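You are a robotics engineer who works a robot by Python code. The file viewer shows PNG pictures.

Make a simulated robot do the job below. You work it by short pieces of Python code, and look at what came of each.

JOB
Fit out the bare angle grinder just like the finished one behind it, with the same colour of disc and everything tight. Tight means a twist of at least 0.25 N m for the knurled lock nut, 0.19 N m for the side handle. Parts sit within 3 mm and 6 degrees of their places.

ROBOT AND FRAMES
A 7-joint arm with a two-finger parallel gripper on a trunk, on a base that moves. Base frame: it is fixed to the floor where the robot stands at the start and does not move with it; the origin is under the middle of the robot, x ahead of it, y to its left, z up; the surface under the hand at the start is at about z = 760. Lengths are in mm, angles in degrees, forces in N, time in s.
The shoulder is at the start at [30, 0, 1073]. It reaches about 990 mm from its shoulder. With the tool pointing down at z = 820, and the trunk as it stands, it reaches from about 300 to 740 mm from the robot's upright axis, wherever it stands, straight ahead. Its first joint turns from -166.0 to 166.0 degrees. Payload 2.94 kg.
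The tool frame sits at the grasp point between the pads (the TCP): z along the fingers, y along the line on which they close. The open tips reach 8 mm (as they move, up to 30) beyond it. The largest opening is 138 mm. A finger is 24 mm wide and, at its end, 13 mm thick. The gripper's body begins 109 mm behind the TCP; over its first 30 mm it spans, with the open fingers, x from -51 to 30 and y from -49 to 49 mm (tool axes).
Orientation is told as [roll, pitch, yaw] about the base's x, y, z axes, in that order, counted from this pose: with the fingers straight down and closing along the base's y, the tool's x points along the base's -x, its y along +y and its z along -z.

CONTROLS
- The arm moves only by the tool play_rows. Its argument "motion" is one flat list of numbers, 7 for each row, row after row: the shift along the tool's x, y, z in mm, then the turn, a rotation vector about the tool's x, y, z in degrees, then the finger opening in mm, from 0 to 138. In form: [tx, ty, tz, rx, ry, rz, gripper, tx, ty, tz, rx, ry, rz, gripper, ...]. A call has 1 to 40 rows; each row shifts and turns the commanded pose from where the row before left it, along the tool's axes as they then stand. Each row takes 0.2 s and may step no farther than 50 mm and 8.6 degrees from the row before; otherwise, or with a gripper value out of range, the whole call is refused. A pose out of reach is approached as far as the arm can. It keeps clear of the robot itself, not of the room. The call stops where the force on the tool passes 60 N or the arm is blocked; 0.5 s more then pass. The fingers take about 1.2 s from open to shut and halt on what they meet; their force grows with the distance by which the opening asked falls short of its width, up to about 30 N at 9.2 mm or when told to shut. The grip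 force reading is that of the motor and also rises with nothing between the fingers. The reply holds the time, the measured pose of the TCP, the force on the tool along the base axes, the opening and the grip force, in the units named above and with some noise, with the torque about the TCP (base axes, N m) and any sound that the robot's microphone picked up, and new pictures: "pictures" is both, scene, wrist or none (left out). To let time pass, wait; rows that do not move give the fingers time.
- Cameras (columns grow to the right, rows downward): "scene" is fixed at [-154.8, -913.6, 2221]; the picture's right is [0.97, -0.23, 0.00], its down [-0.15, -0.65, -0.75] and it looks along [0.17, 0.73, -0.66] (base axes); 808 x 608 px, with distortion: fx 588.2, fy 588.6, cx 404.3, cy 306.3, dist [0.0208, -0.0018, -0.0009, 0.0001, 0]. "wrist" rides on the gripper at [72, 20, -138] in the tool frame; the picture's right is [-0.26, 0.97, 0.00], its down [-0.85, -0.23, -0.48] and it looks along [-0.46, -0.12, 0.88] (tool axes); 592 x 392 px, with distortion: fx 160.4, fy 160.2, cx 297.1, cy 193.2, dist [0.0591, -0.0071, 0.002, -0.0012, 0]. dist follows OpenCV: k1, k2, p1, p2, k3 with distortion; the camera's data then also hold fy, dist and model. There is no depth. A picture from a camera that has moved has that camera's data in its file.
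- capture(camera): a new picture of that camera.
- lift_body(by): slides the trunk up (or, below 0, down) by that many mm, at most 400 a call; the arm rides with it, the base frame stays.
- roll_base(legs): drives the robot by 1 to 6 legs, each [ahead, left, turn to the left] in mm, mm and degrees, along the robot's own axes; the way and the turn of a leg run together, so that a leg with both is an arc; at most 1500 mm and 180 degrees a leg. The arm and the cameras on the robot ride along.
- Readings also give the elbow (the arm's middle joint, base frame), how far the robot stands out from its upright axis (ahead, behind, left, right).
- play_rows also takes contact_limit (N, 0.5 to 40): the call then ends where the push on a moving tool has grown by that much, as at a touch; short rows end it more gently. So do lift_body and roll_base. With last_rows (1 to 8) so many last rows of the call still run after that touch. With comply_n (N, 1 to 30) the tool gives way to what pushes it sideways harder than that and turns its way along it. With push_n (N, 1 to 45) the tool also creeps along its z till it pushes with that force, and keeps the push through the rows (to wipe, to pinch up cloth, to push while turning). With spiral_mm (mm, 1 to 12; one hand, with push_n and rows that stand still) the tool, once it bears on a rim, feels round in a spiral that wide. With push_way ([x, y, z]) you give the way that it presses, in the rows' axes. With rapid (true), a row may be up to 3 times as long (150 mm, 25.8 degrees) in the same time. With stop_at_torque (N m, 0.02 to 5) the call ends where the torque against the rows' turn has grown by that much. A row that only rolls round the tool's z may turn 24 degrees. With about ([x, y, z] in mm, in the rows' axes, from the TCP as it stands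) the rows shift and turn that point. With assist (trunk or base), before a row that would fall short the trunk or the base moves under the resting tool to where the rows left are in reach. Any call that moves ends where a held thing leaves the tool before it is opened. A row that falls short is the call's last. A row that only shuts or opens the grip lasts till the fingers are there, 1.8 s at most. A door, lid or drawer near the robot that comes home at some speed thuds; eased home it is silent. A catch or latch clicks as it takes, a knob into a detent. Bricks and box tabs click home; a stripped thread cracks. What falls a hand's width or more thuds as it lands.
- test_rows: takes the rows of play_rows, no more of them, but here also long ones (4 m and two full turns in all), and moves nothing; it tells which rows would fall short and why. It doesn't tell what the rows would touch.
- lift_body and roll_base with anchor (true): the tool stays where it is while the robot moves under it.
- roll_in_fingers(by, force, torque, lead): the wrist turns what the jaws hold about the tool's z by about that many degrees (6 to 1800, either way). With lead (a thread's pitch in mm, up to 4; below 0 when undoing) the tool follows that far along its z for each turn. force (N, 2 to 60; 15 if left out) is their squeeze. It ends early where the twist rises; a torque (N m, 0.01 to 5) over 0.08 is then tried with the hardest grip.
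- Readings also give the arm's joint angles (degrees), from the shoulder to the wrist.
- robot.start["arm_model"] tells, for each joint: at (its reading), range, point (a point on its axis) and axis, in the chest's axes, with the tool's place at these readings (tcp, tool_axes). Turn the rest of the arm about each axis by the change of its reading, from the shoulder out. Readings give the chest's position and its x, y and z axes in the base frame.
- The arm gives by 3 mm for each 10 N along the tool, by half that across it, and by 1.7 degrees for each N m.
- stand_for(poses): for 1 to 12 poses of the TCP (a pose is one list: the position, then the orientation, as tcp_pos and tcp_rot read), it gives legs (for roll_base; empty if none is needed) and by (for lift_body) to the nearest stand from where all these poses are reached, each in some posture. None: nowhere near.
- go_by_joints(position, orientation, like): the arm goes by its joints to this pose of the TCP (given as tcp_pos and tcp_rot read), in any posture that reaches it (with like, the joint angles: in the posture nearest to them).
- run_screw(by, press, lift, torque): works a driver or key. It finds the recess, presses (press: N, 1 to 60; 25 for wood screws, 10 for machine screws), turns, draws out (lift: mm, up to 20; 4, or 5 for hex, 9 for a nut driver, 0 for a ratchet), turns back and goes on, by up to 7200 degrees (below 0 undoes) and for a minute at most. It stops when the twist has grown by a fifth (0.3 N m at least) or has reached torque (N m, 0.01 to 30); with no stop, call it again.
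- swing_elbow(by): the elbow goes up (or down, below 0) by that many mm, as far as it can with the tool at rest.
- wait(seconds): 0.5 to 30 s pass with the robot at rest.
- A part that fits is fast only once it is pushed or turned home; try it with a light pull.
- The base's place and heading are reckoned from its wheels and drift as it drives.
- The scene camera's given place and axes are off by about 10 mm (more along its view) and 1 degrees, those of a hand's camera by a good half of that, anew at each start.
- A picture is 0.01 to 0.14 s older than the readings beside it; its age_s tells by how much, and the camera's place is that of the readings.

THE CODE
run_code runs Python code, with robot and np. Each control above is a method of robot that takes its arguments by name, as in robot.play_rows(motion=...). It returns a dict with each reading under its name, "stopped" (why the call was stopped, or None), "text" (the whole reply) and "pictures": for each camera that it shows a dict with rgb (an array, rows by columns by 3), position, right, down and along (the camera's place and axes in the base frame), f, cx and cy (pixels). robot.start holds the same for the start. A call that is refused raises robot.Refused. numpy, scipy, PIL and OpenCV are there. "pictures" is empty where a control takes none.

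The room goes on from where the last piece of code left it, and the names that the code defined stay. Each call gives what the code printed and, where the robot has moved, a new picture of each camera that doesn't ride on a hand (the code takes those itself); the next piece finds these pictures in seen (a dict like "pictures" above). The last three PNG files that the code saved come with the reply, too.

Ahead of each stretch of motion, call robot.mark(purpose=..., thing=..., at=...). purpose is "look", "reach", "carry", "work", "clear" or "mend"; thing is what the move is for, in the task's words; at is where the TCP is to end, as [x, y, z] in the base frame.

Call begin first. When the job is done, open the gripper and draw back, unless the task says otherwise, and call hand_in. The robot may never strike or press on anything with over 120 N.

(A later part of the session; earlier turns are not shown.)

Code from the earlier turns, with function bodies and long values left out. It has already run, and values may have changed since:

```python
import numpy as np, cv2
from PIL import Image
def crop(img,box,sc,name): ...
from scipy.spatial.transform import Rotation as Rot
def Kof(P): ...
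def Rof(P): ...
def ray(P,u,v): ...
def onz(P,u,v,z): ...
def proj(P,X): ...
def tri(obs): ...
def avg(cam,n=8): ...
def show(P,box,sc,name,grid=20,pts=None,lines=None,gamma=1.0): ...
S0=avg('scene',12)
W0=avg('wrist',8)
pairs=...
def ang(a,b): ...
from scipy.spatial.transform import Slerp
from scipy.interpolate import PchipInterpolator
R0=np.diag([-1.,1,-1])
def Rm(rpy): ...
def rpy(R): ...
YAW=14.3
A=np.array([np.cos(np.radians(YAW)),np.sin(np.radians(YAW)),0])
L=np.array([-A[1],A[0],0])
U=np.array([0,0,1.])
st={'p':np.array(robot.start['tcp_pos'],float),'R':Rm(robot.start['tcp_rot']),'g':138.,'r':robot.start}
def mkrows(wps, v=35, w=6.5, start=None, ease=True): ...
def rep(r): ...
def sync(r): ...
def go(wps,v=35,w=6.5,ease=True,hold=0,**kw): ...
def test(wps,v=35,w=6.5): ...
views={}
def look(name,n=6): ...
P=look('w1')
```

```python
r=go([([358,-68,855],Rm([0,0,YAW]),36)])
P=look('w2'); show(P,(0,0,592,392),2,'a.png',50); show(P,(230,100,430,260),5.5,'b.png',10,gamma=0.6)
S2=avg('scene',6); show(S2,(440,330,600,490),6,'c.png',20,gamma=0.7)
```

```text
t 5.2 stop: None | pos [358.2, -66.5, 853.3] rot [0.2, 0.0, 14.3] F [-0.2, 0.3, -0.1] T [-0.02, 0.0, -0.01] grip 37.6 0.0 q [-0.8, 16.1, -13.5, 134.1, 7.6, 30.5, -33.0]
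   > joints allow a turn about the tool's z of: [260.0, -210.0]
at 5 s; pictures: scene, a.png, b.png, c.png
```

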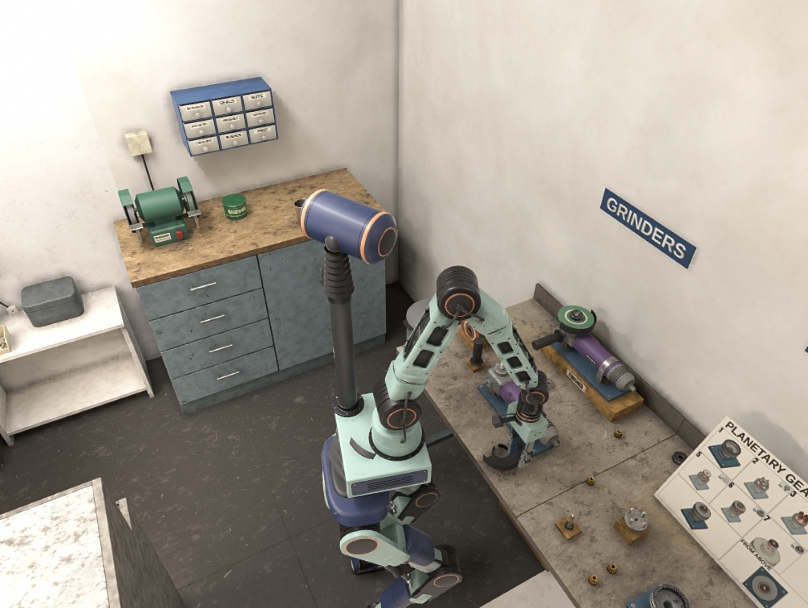

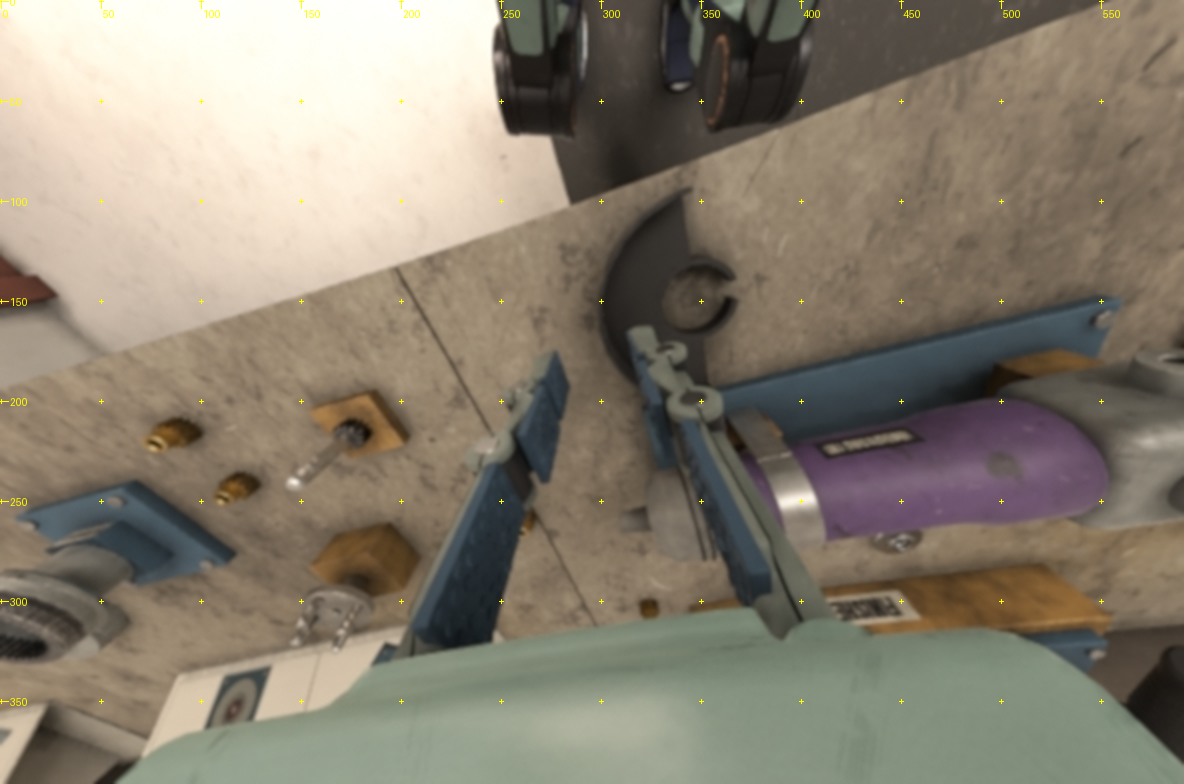

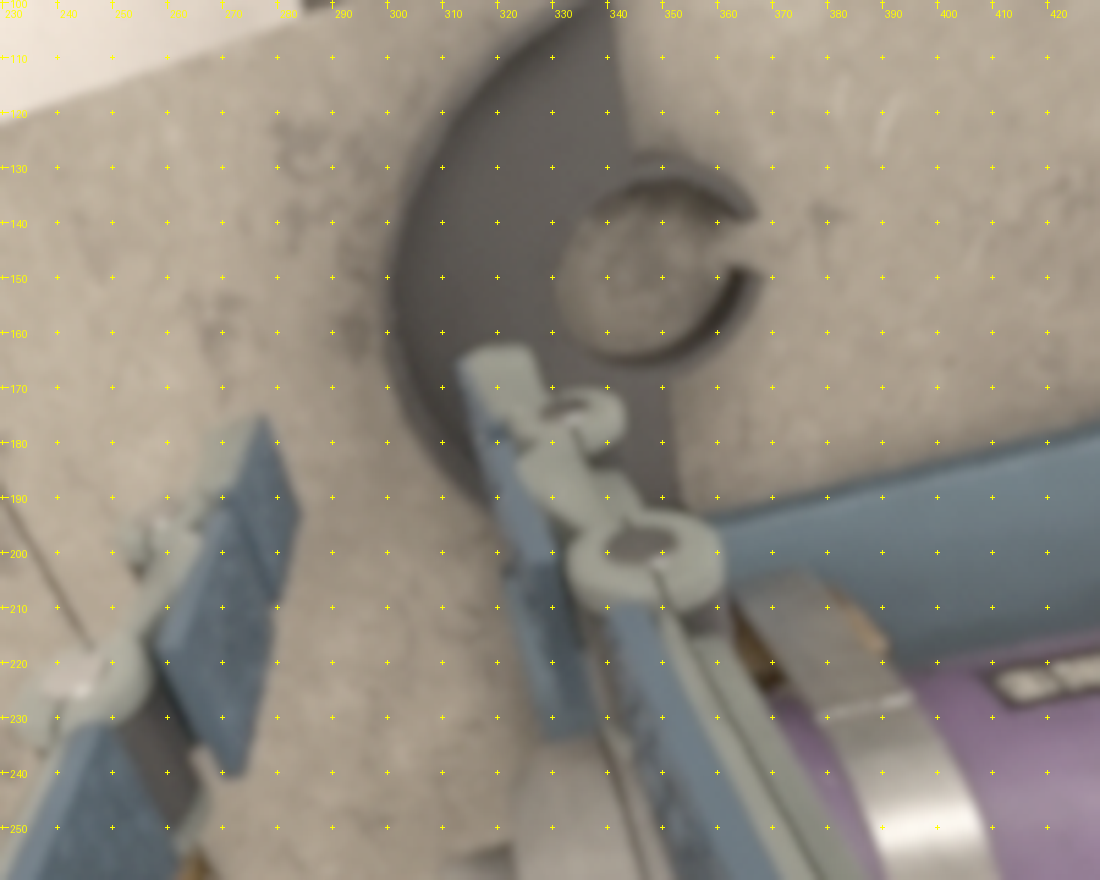

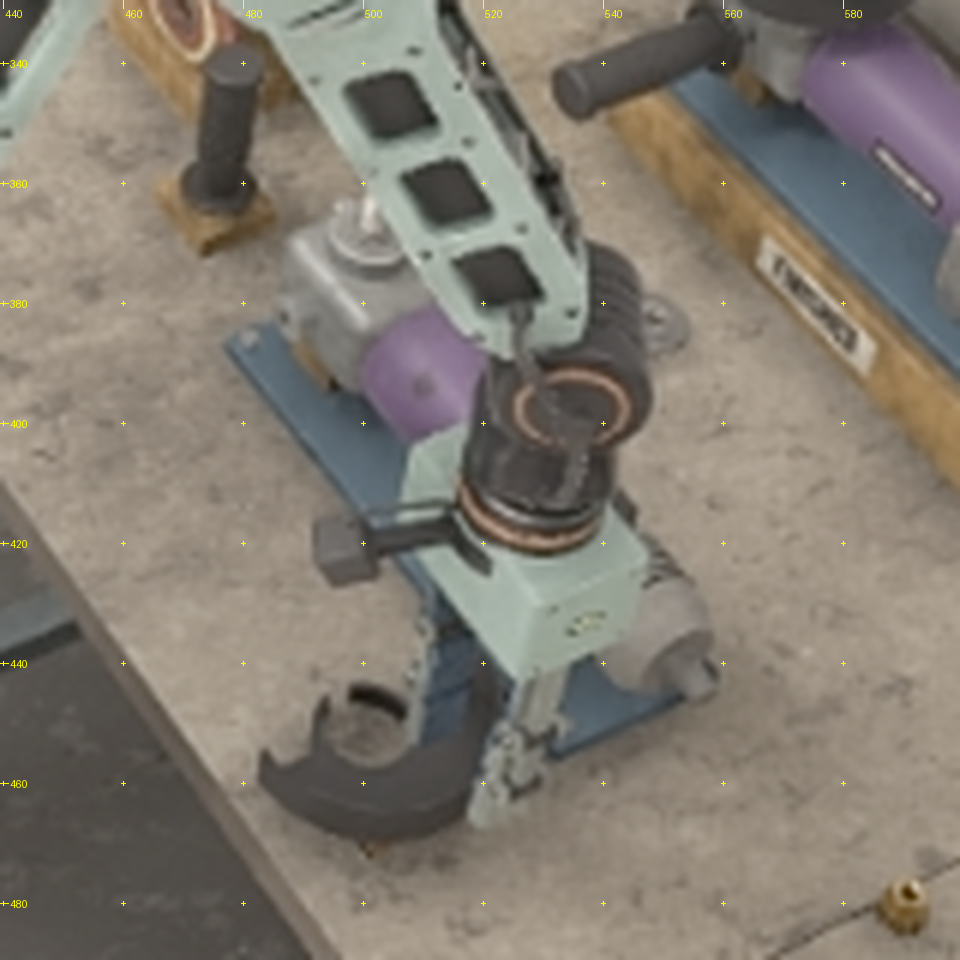

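```python
def B(a,l,z): return a*A+l*L+z*U
def toB(p): p=np.array(p); return np.array([p@A,p@L,p[...,2]]).T
def ortho(P,z,ar=(230,900),lr=(-450,500),res=1.0):
    a=np.arange(ar[1],ar[0],-res); l=np.arange(lr[1],lr[0],-res)
    LL,AA=np.meshgrid(l,a); X=AA[...,None]*A+LL[...,None]*L+z*U
    c=(X.reshape(-1,3)-P['position'])@Rof(P).T
    x=c[:,0]/c[:,2];y=c[:,1]/c[:,2];r2=x*x+y*y;k1,k2,p1,p2,_=P['dist'];k=1+k1*r2+k2*r2*r2
    u=P['f']*(x*k+2*p1*x*y+p2*(r2+2*x*x))+P['cx'];v=P['fy']*(y*k+p1*(r2+2*y*y)+2*p2*x*y)+P['cy']
    bad=(c[:,2]<=0)|(r2>6);u[bad]=-10
    return cv2.remap(P['rgb'],u.reshape(AA.shape).astype('f4'),v.reshape(AA.shape).astype('f4'),cv2.INTER_CUBIC),X
ims=[ortho(P,760)[0] for P in (S0,views['w0'],views['w1'],views['w2'])]
Image.fromarray(np.vstack([np.hstack(ims[:2]),np.hstack(ims[2:])])).save('a.png')
for k,P in views.items():
    print(k,P['R'].T@(P['position']-P['tcp']),(Rof(P)@P['R']).round(4).tolist(),P['g'])
def intool(P):
    Q=dict(P); Q['position']=P['R'].T@(P['position']-P['tcp'])
    for k in('right','down','along'): Q[k]=P['R'].T@P[k]
    return Q
def onplane(P,u,v,n,d):
    o,r=ray(P,u,v); n=np.array(n,float); return o+r*(d-o@n)/(r@n)
T=intool(views['w2'])
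for uv in [(277.5,175),(313,165)]: print(onplane(T,*uv,[1,0,0],12))
print(onplane(T,284.3,193.5,[1,0,0],-12))
T=intool(views['w1'])
for uv in [(258,181.3),(334.5,160.5)]: print(onplane(T,*uv,[1,0,0],12))
T=intool(views['w0'])
for uv in [(226.5,195.5),(372.3,157)]: print(onplane(T,*uv,[1,0,0],12))
```

```text
w0 [  73.52   19.83 -137.72] [[-0.2611, 0.9654, -0.0018], [-0.8489, -0.2305, -0.4756], [-0.4596, -0.1227, 0.8796]] 138
w1 [  73.2    20.06 -137.67] [[-0.2626, 0.9649, 0.0009], [-0.8499, -0.2307, -0.474], [-0.4572, -0.1252, 0.8805]] 79.8
w2 [  72.77   20.27 -138.83] [[-0.2635, 0.9647, 0.0022], [-0.849, -0.2309, -0.4755], [-0.4581, -0.1271, 0.8798]] 37.6
[ 12.   -20.02  33.29]
[12.   21.92 36.03]
[-12.   -19.23  30.98]
[ 12.   -43.34  31.86]
[12.   45.92 35.54]
[ 12.   -73.95  12.5 ]
[12.   79.01 17.38]
at 5 s; pictures: a.png
```

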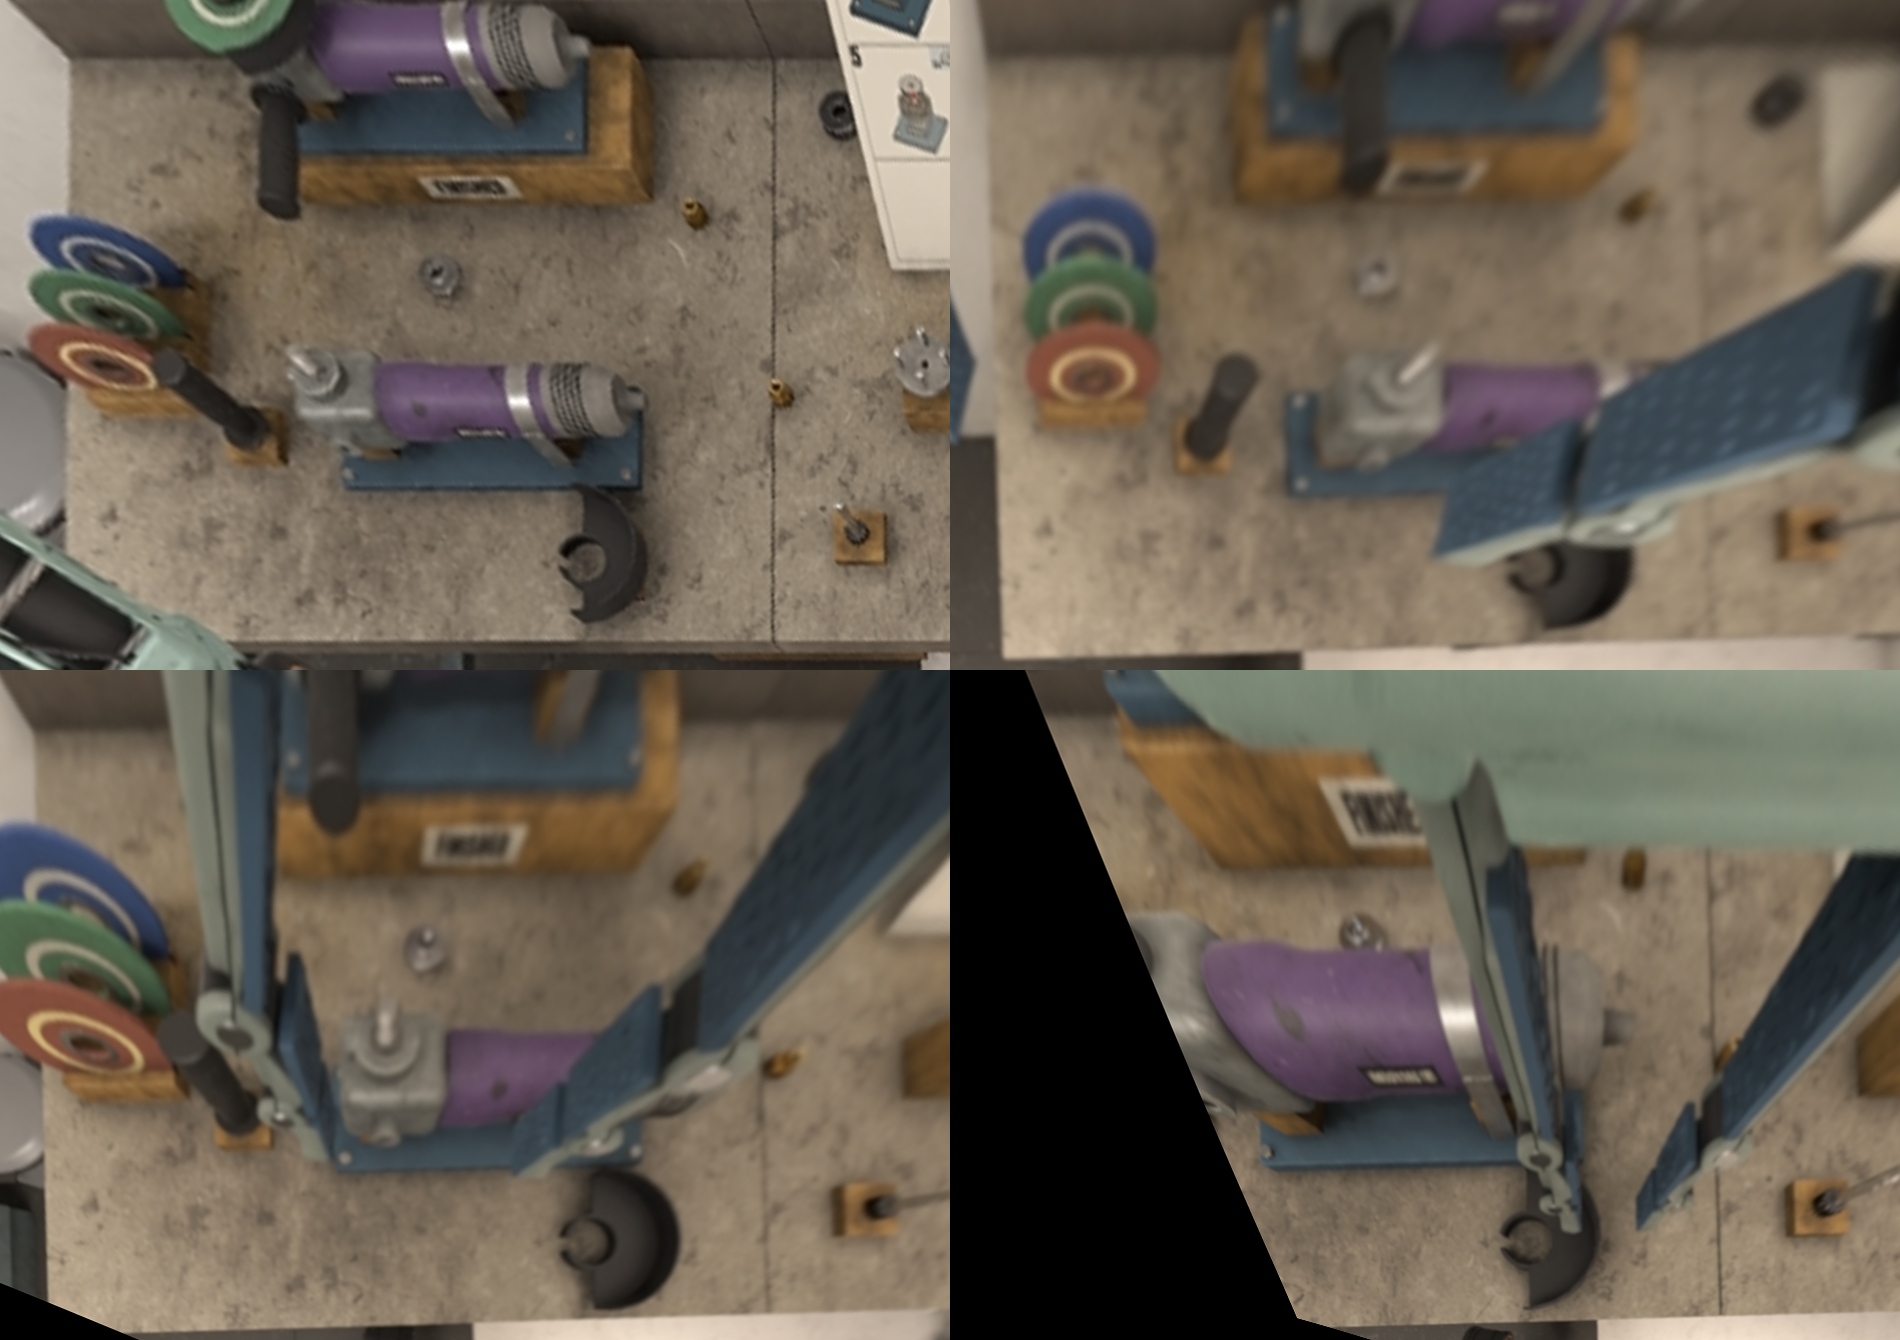

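```python
for i in range(3):
    c=robot.capture(camera='wrist'); print(c['pictures']['wrist']['position'],c['pictures']['wrist']['along'].tolist())
print(c['text'])
from scipy.optimize import least_squares
from scipy.ndimage import gaussian_filter
def corr(P,x):
    Q=dict(P); R=Rof(P).T; R2=R@Rot.from_rotvec(x[3:6],degrees=True).as_matrix()
    Q['position']=P['position']+R@x[:3]; Q['right'],Q['down'],Q['along']=R2.T; return Q
def tablemask(im):
    f=gaussian_filter(im.astype(float),(1.5,1.5,0)); s=f.sum(2)+1e-6; r=f[...,0]/s;g=f[...,1]/s;b=f[...,2]/s
    return (r>0.352)&(r<0.42)&(b>0.235)&(b<0.312)&(g>0.32)&(g<0.35)&(s>200)&(s<600)
def bp(im,s1=2.0,s2=9):
    g=np.log(im.astype(float).mean(2)+5); return (gaussian_filter(g,s1)-gaussian_filter(g,s2)).astype('f4')
def match(Pa,Pb,z,h=22,sr=16,step=22,th=0.72,sa=2.0,sb=1.5):
    ia,X=ortho(Pa,z); ib,_=ortho(Pb,z); ma=tablemask(ia);mb=tablemask(ib); ga=bp(ia,sa);gb=bp(ib,sb); out=[]
    for i in range(70+h,ia.shape[0]-h-sr,step):
        for j in range(80+h,ia.shape[1]-h-sr,step):
            sl=(slice(i-h-3,i+h+4),slice(j-h-3,j+h+4))
            if ma[sl].mean()<.99 or mb[sl].mean()<.99: continue
            m=cv2.matchTemplate(gb[i-h-sr:i+h+sr+1,j-h-sr:j+h+sr+1],ga[i-h:i+h+1,j-h:j+h+1],cv2.TM_CCOEFF_NORMED)
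            y,x=np.unravel_index(m.argmax(),m.shape)
            if m[y,x]<th or min(x,y)==0 or max(x,y)==2*sr: continue
            dy=y-sr+.5*(m[y-1,x]-m[y+1,x])/(m[y-1,x]-2*m[y,x]+m[y+1,x]); dx=x-sr+.5*(m[y,x-1]-m[y,x+1])/(m[y,x-1]-2*m[y,x]+m[y,x+1])
            out.append([*proj(Pa,X[i,j])[0],*proj(Pb,X[i,j]-dy*A-dx*L)[0]])
    return np.array(out).reshape(-1,4)
def und(P,uv):
    p=cv2.undistortPointsIter(np.array(uv,float).reshape(-1,1,2),Kof(P),np.array(P['dist'],float),None,None,(3,100,1e-9))[:,0]; return np.c_[p,np.ones(len(p))]
def hit(P,d,z):
    D=d@Rof(P); return P['position']+D*((z-P['position'][2])/D[:,2])[:,None]
cal={'w':np.zeros(6),'s':np.zeros(6),'z':760.,'v':{}}
def V(k):
    if k=='S': return corr(S0,cal['s'])
    return corr(corr(views[k],cal['w']),cal['v'].get(k,np.zeros(6)))
def raw(k): return S0 if k=='S' else views[k]
def bundle(prs,sr=16,extra=None):
    M={}
    for a,b in prs:
        m=match(V(a),V(b),cal['z'],sr=sr); 
        if len(m): M[a,b]=(und(raw(a),m[:,:2]),und(raw(b),m[:,2:]))
    ks=sorted({k for p in M for k in p if k!='S'})
    def un(x):
        cal['w']=x[:6];cal['s']=x[6:12];cal['z']=x[12]
        for i,k in enumerate(ks): cal['v'][k]=x[13+6*i:19+6*i]
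    def res(x,pr=False):
        un(x); C={k:V(k) for k in ks+['S']}; o=[]
        for (a,b),(da,db) in M.items():
            e=(hit(C[a],da,x[12])-hit(C[b],db,x[12]))[:,:2]; o.append(e.ravel()/0.8)
            if pr: print(a,b,len(e),np.median(np.abs(e),0))
        o=np.concatenate(o); o=np.sign(o)*np.sqrt(2*(np.sqrt(1+o*o)-1))
        pri=[x[:3]/3.5,x[3:6]/.45,x[6:9]/10,x[9:12]/.8,[(x[12]-760)/4]]+[cal['v'][k]/[.4,.4,.4,.06,.06,.06] for k in ks]
        if extra: pri.append(extra())
        return np.concatenate([o]+pri)
    x0=np.r_[cal['w'],cal['s'],cal['z'],np.zeros(6*len(ks))]
    s=least_squares(res,x0); res(s.x,True); sd=np.sqrt(np.diag(np.linalg.inv(s.jac.T@s.jac)))
    print('w',cal['w'],sd[:6],'\ns',cal['s'],'\nz',cal['z'],sd[12]); print(cal['v'])
prs=[('S','w0'),('S','w1'),('S','w2'),('w1','w0'),('w2','w1')]
bundle(prs,sr=22); bundle(prs,sr=6)
```

```text
[282.8 -65.3 992.2] [0.4745, -0.007, -0.8802]
[282.8 -65.3 992.2] [0.4745, -0.007, -0.8802]
[282.8 -65.3 992.2] [0.4745, -0.007, -0.8802]
taken
S w0 170 [0.24 0.24]
S w1 214 [0.23 0.22]
S w2 99 [0.18 0.22]
w1 w0 204 [0.25 0.18]
w2 w1 76 [0.19 0.14]
w [ 0.92  3.9   5.61 -0.19 -0.75  0.31] [2.92 2.68 2.63 0.04 0.06 0.1 ] 
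s [-6.21  3.66 -6.19  0.12 -0.25 -1.04] 
z 764.0183710476743 2.579269015554596
{'w0': array([-0.26, -0.01, -0.21,  0.04, -0.1 , -0.01]), 'w1': array([-0.07,  0.37,  0.18, -0.08,  0.03,  0.01]), 'w2': array([ 0.34, -0.31,  0.11,  0.03,  0.06,  0.01])}
S w0 219 [0.27 0.25]
S w1 237 [0.15 0.19]
S w2 116 [0.15 0.13]
w1 w0 199 [0.2  0.19]
w2 w1 69 [0.12 0.13]
w [ 0.84  3.98  5.48 -0.18 -0.74  0.32] [2.92 2.66 2.62 0.04 0.06 0.1 ] 
s [-4.95  6.04 -5.27  0.19 -0.28 -1.05] 
z 764.2038459692877 2.5778067113676446
{'w0': array([-0.24, -0.02, -0.25,  0.04, -0.11, -0.01]), 'w1': array([-0.14,  0.44,  0.14, -0.07,  0.03,  0.01]), 'w2': array([ 0.4 , -0.37,  0.17,  0.03,  0.06,  0.01])}
at 5 s; pictures: none, as the robot has not moved
```

```python
def multi(items,name):
    ims=[]
    for it in items:
        show(it[0],it[1],it[2],'/tmp/_t.jpg.bmp',**(it[3] if len(it)>3 else {'grid':10})); ims.append(Image.open('/tmp/_t.jpg.bmp').copy())
    W=sum(i.width for i in ims);H=max(i.height for i in ims);o=Image.new('RGB',(W,H));x=0
    for i in ims:o.paste(i,(x,0));x+=i.width
    o.save(name)
g={'grid':10,'gamma':0.7}
multi([(views['w0'],(160,185,250,295),8,g),(views['w0'],(365,145,460,255),8,g)],'a.png')
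multi([(views['w1'],(215,170,280,260),10,g),(views['w1'],(320,150,385,240),10,g)],'b.png')
multi([(views['w2'],(245,155,350,250),10,g)],'c.png')
```

```text
at 5 s; pictures: a.png, b.png, c.png
```

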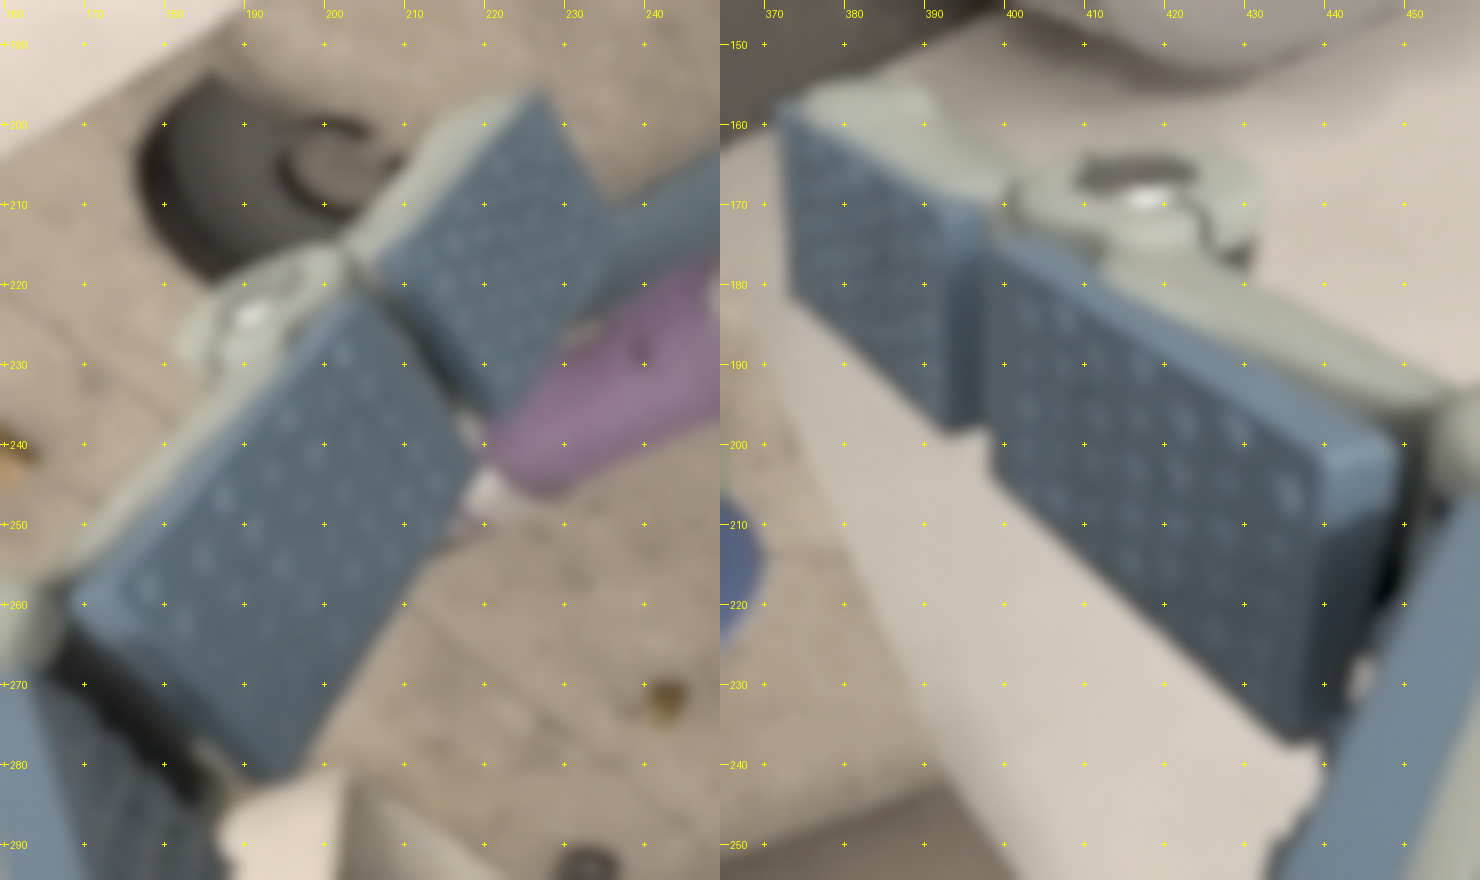

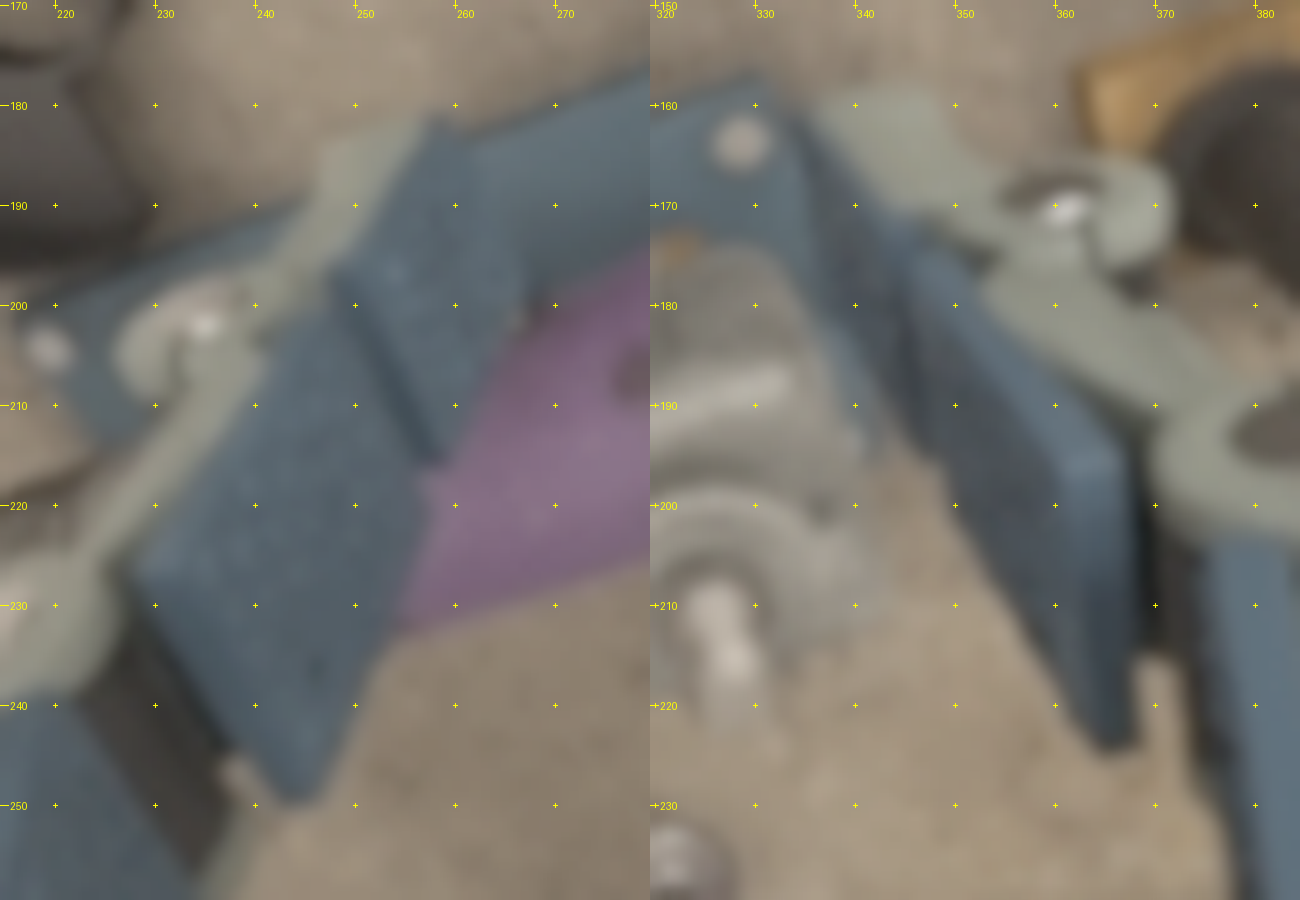

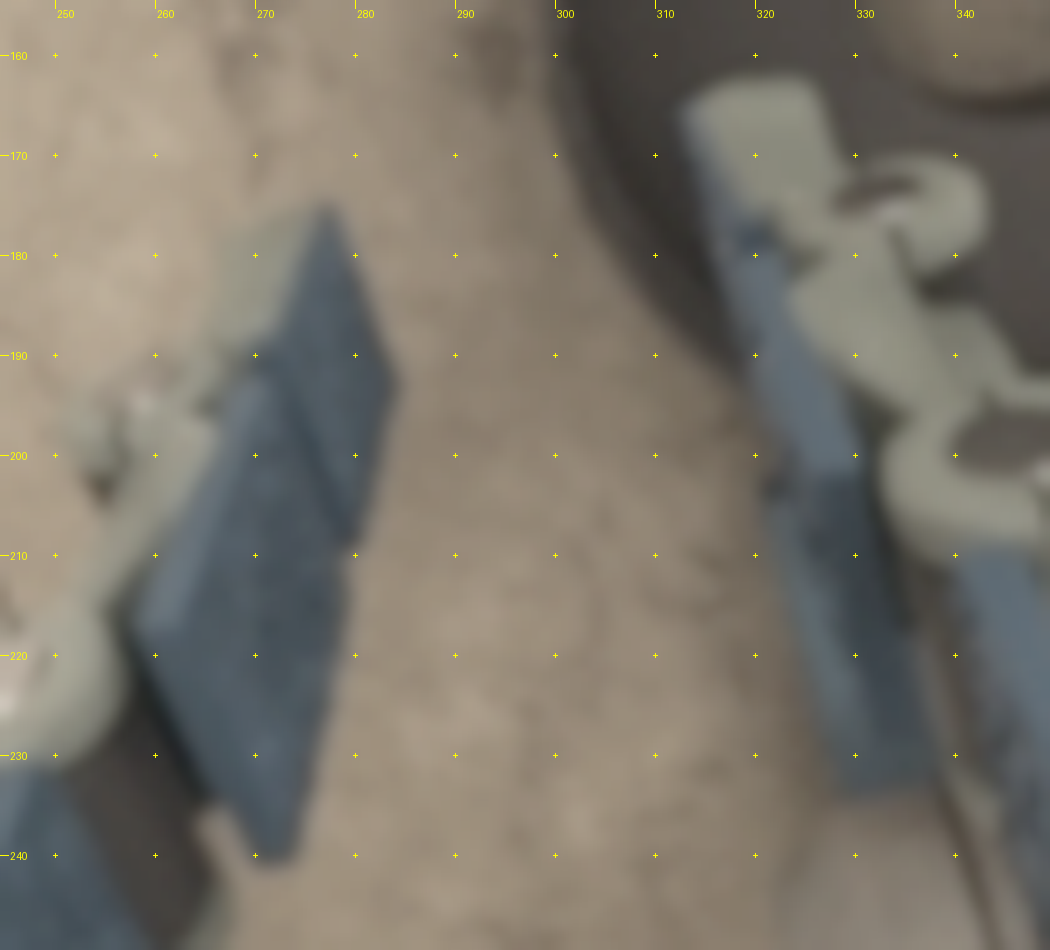

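```python
Rn=Rot.from_matrix(np.array([Rof(P)@P['R'] for P in views.values()])).mean().as_matrix()
TN=dict(W0); TN['position']=np.array([72.2,20,-138.]); TN['right'],TN['down'],TN['along']=Rn
fo=[(0,138,-1,1,0,227.3,195.6),(0,138,-1,-1,0,236.3,210.5),(0,138,-1,-1,1,194.5,282.5),(0,138,-1,1,1,172.5,259.5),(0,138,1,1,0,371.3,157.5),(0,138,1,-1,0,373.2,181.3),(0,138,1,-1,1,435.3,238.2),(0,138,1,1,1,439.8,202),
(1,79.8,-1,1,0,259,181),(1,79.8,-1,-1,0,267,198),(1,79.8,-1,-1,1,245.5,250),(1,79.8,1,-1,1,363.5,225.3),(1,79.8,1,1,1,360.5,196.5),
(2,37.6,-1,1,0,278,174.7),(2,37.6,-1,-1,0,284.5,193),(2,37.6,-1,-1,1,273.7,241),(2,37.6,-1,1,1,262.3,217),(2,37.6,1,1,0,312.5,165),(2,37.6,1,-1,1,328.3,234.7)]
def fr(x):
    T=corr(TN,np.r_[x[:3],cal['w'][3:]]); zt=[8,x[3],x[4]]
    return np.concatenate([proj(T,[sx*x[5+k],sy*(g/2+x[8]),zt[i]-k*x[7]])[0]-[u,v] for i,g,sy,sx,k,u,v in fo])
s=least_squares(fr,[0,0,0,25,30,11,11,55,0]); print(s.x,s.fun.reshape(-1,2).T, 0.5*np.sqrt(np.diag(np.linalg.inv(s.jac.T@s.jac))))
print(corr(TN,np.r_[s.x[:3],cal['w'][3:]])['position'])
tfit=s.x[:3].copy()
bundle(prs,sr=6,extra=lambda:(cal['w'][:3]-tfit)/0.5)
```

```text
[ 1.01  1.85  9.36 25.67 26.71 10.86 11.2  74.5   0.63] [[-0.81  0.13 -0.07 -0.41  0.79  0.24 -0.53 -0.01 -0.67 -1.22  1.13 -0.78
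  -1.4  -0.7  -0.76  1.33  1.08  0.88  1.48]
 [-0.86  1.71  0.16 -0.62 -0.54 -2.04  0.26  0.26 -0.81 -0.76  0.16  1.1
   0.81  0.16 -0.64  1.97  1.16  0.27 -3.02]] [0.08 0.17 0.69 0.32 0.36 0.19 0.13 0.46 0.23]
[  66.07   19.38 -130.64]
S w0 220 [0.27 0.24]
S w1 236 [0.16 0.18]
S w2 116 [0.14 0.14]
w1 w0 200 [0.2  0.19]
w2 w1 69 [0.12 0.13]
w [ 1.01  1.93  9.22 -0.18 -0.75  0.32] [0.49 0.49 0.49 0.04 0.05 0.07] 
s [-5.09  9.23 -2.17  0.2  -0.28 -1.04] 
z 759.9855890557675 0.6577889537624825
{'w0': array([-0.25, -0.04, -0.25,  0.03, -0.11, -0.01]), 'w1': array([-0.14,  0.48,  0.13, -0.07,  0.03,  0.01]), 'w2': array([ 0.41, -0.36,  0.15,  0.03,  0.06,  0.01])}
at 5 s; pictures: none, as the robot has not moved
```

```python
def t3(*o): 
    X,e=tri([(V(k),u,v) for k,u,v in o]); return X,e
p1,e=t3(('S',481,386),('w0',271,195),('w1',328.7,163.6),('w2',551.3,159.6));print(p1,e)
p2,e=t3(('S',533,450.3),('w1',219.3,204.4));print(p2,e,ang(p2,p1))
print('edge',ang(onz(V('S'),515.5,516,760),onz(V('S'),470,452,760)))
print('spindle top',*t3(('S',502.2,362),('w0',262,234.5),('w1',328,218.5)))
print('guard end',*t3(('S',483.8,454.5),('w1',193,138.3),('w2',345,93.5)))
print('ring c',*t3(('S',500.3,450.8),('w1',213.5,165),('w2',347.5,149.2)))
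g={'grid':10,'gamma':0.5}
multi([(views['w2'],(290,80,380,210),7,g),(views['w1'],(165,130,240,205),10,g)],'a.png')
multi([(views['w1'],(290,165,350,230),12,{'grid':10,'gamma':1.2}),(views['w0'],(240,195,290,245),14,{'grid':10,'gamma':1.2})],'b.png')
```

```text
[361.73 245.44 773.39] [0.4, 1.3, 0.5, 1.0]
[433.33 -20.16 775.45] [0.3, 0.3] (105.1, 275.1)
edge (105.2, 225.5)
spindle top [409.06 221.74 901.19] [0.5, 1.4, 1.0]
guard end [281.74 -12.56 784.88] [4.0, 2.5, 3.1]
ring c [339.7   -0.59 771.59] [1.1, 1.8, 0.8]
at 5 s; pictures: a.png, b.png
```

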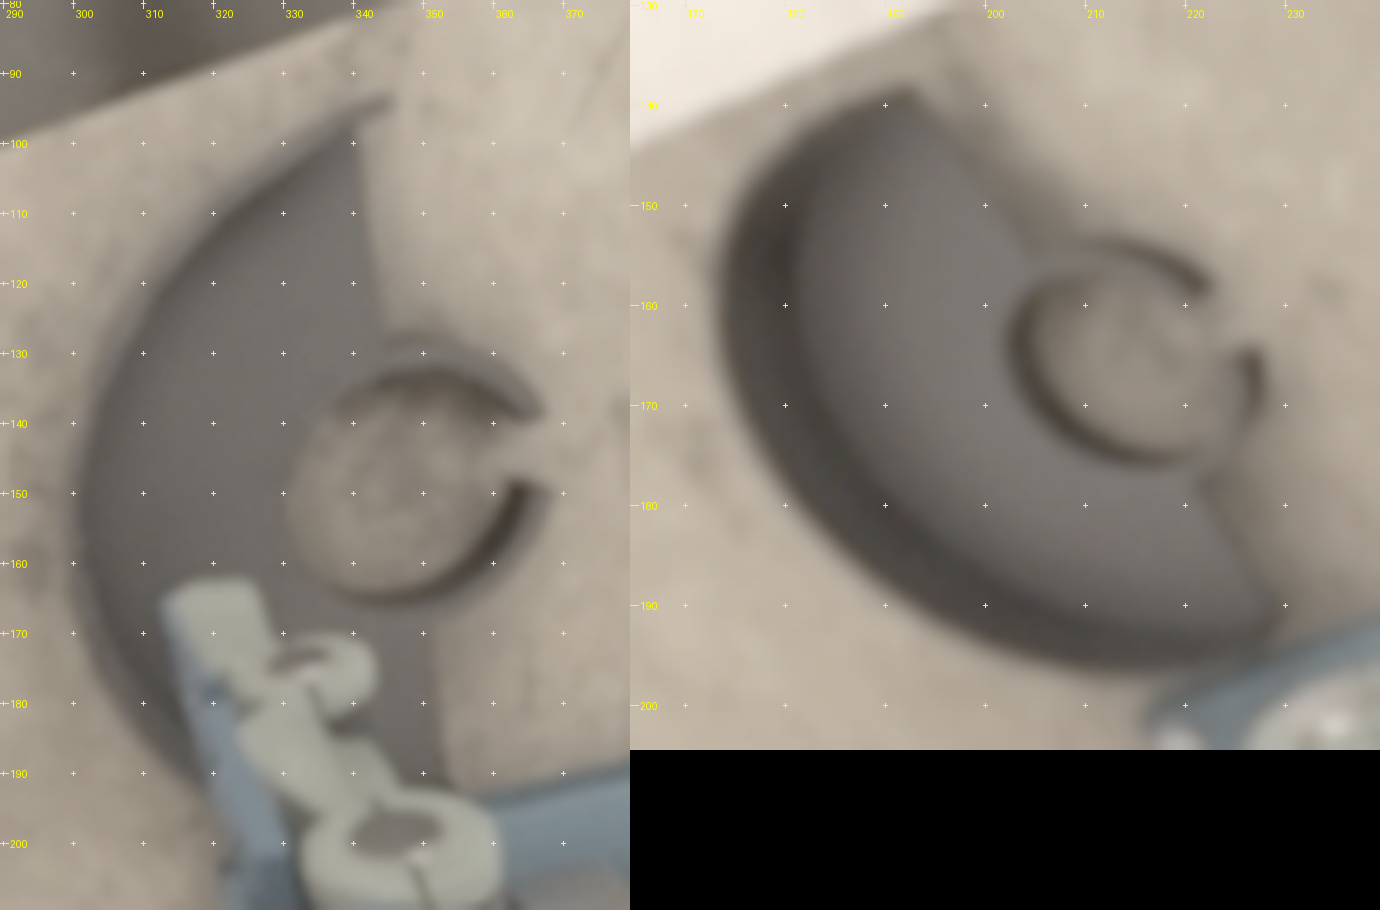

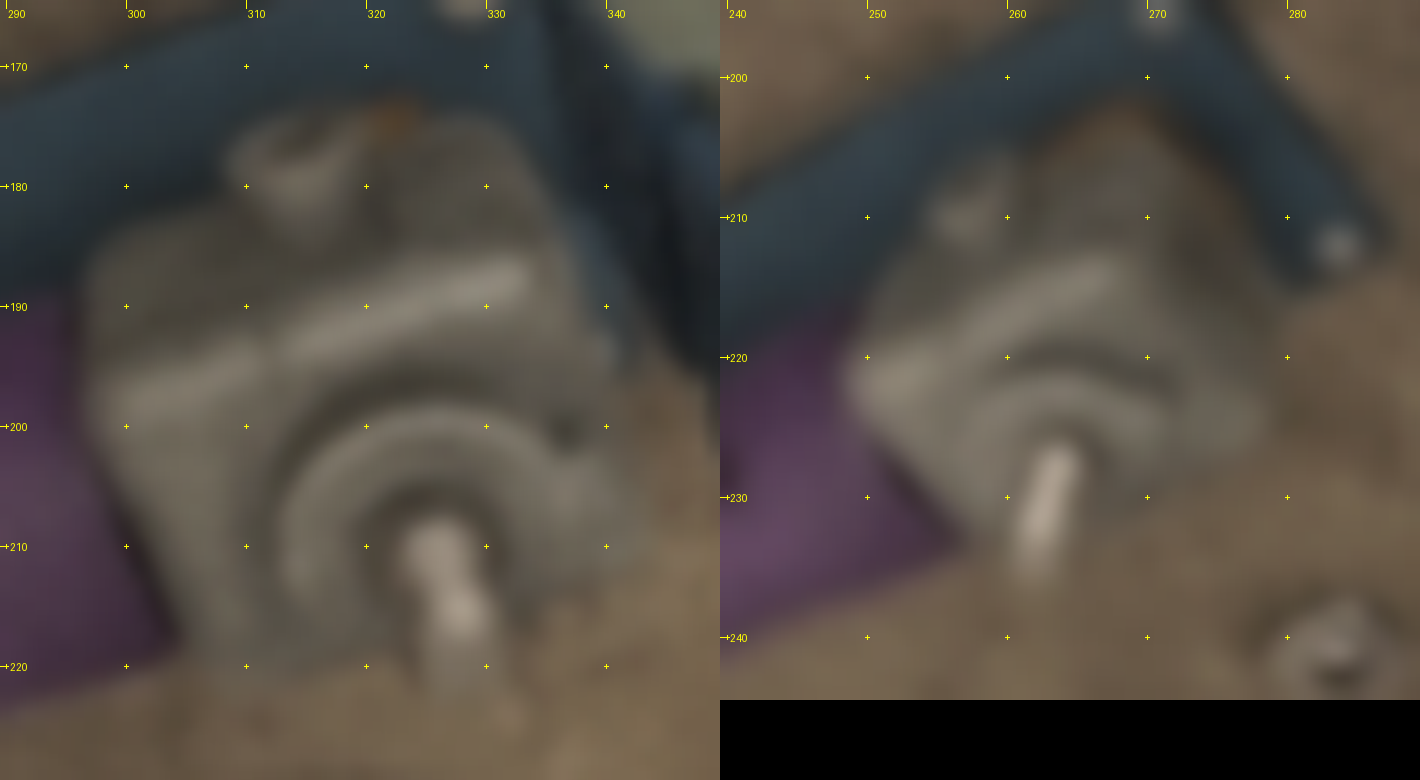

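```python
YAW=15.15
A=np.array([np.cos(np.radians(YAW)),np.sin(np.radians(YAW)),0]); L=np.array([-A[1],A[0],0])
def circ(c,r,a0=0,a1=360,e1=None,e2=None):
    t=np.radians(np.linspace(a0,a1,60))[:,None]; return np.array(c)+r*(np.cos(t)*(A if e1 is None else e1)+np.sin(t)*(L if e2 is None else e2))
E=[{'w2':[(299.5,150),(300,160),(303,175),(310,186),(301,140),(308,122),(320,107.5),(335,96.5)],'w1':[(173.3,160),(175,170),(181,180),(193,190.5),(210,197),(220,196.5)],'S':[(505.9,465.4)]},
{'w2':[(330.6,151),(333,160),(333.5,140.5),(345,166),(355,163),(363,154),(350,132.3),(360,135.5)],'w1':[(202,163),(206,172),(216,176.3),(207,157.3)],'S':[(501.5,457.4),(500,444.2)]}]
Cs={k:V(k) for k in('S','w0','w1','w2')}
def f(x): return [np.linalg.norm(onz(Cs[k],*uv,x[3+2*i])[:2]-x[:2])-x[2+2*i] for i,e in enumerate(E) for k in e for uv in e[k]]
s=least_squares(f,[340,0,62,790,22,772]); print(s.x,s.fun); G=s.x
print('edge dir',ang(onz(Cs['w2'],341,101,G[5]),onz(Cs['w2'],353.3,189,G[5])),onz(Cs['w2'],341,101,G[5]),onz(Cs['w2'],353.3,189,G[5]))
print('slot',[toB(onz(Cs['w2'],*uv,G[5])-[G[0],G[1],0]) for uv in [(367.3,139),(368.5,149)]])
ln=[circ([G[0],G[1],G[3]],G[2],180,360),circ([G[0],G[1],G[5]],G[4]),circ([G[0],G[1],760],G[4]),circ([G[0],G[1],G[5]],G[2]-3,180,360)]
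g={'grid':10,'gamma':0.5,'lines':ln}
multi([(Cs['w2'],(290,80,380,210),6,g),(Cs['w1'],(165,130,240,205),7,g),(Cs['S'],(475,430,530,480),10,g)],'a.png')
```

```text
[340.75  -1.54  63.09 795.29  21.81 773.71] [-0.61 -1.13  0.2   0.57 -0.29  0.59  0.49  0.57 -0.64  0.3   0.23  0.19
  0.48 -1.07  0.12 -0.17 -0.1   0.81 -0.13 -0.2  -0.3  -0.56 -0.37 -0.06
 -0.35  0.36 -0.56  0.48  1.15]
edge dir (14.9, 115.6) [286.29 -15.93 773.71] [397.98  13.88 773.71]
slot [array([ -6.23,  25.12, 773.71]), array([  6.74,  25.58, 773.71])]
at 5 s; pictures: a.png
```

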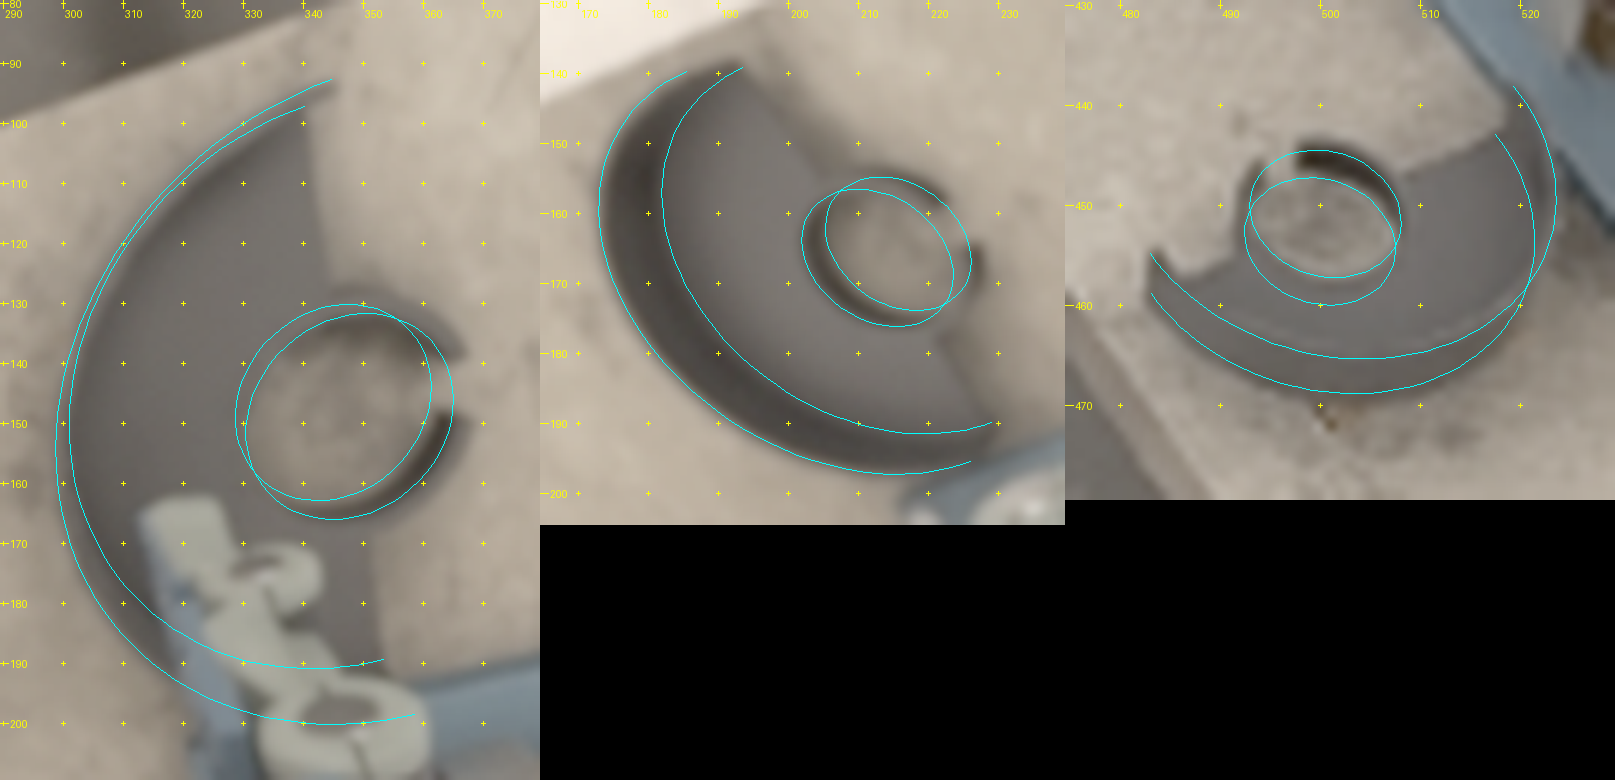

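```python
RD=Rm([0,0,YAW])
pg=np.array([G[0],G[1],807.5])-61*L
robot.mark(purpose='reach',thing='guard',at=pg.tolist())
r=go([(pg+[0,0,18],RD,28),(pg,RD,24)],v=18)
r=go([(pg,RD,0)])
P=look('w3'); show(V('w3'),(230,60,430,260),5,'a.png',10,gamma=0.6,lines=ln)
```

```text
t 6.7 stop: None | pos [355.5, -60.1, 805.3] rot [0.1, 0.2, 14.9] F [-0.3, 0.2, 0.4] T [-0.01, 0.0, 0.03] grip 24.5 0.0 q [1.2, 23.4, -10.2, 135.5, 10.9, 22.0, -35.6]
   > joints allow a turn about the tool's z of: [260.0, -210.0]
t 7.2 stop: None | pos [355.5, -60.2, 805.3] rot [0.1, 0.2, 14.9] F [-0.3, 0.3, 0.4] T [0.02, 0.01, -0.04] grip 0.2 22.2 q [1.2, 23.4, -10.2, 135.5, 10.9, 22.0, -35.6]
   > mean force: [-0.03, -0.16, 0.15]
   > joints allow a turn about the tool's z of: [260.0, -210.0]
at 7 s; pictures: scene, a.png
```

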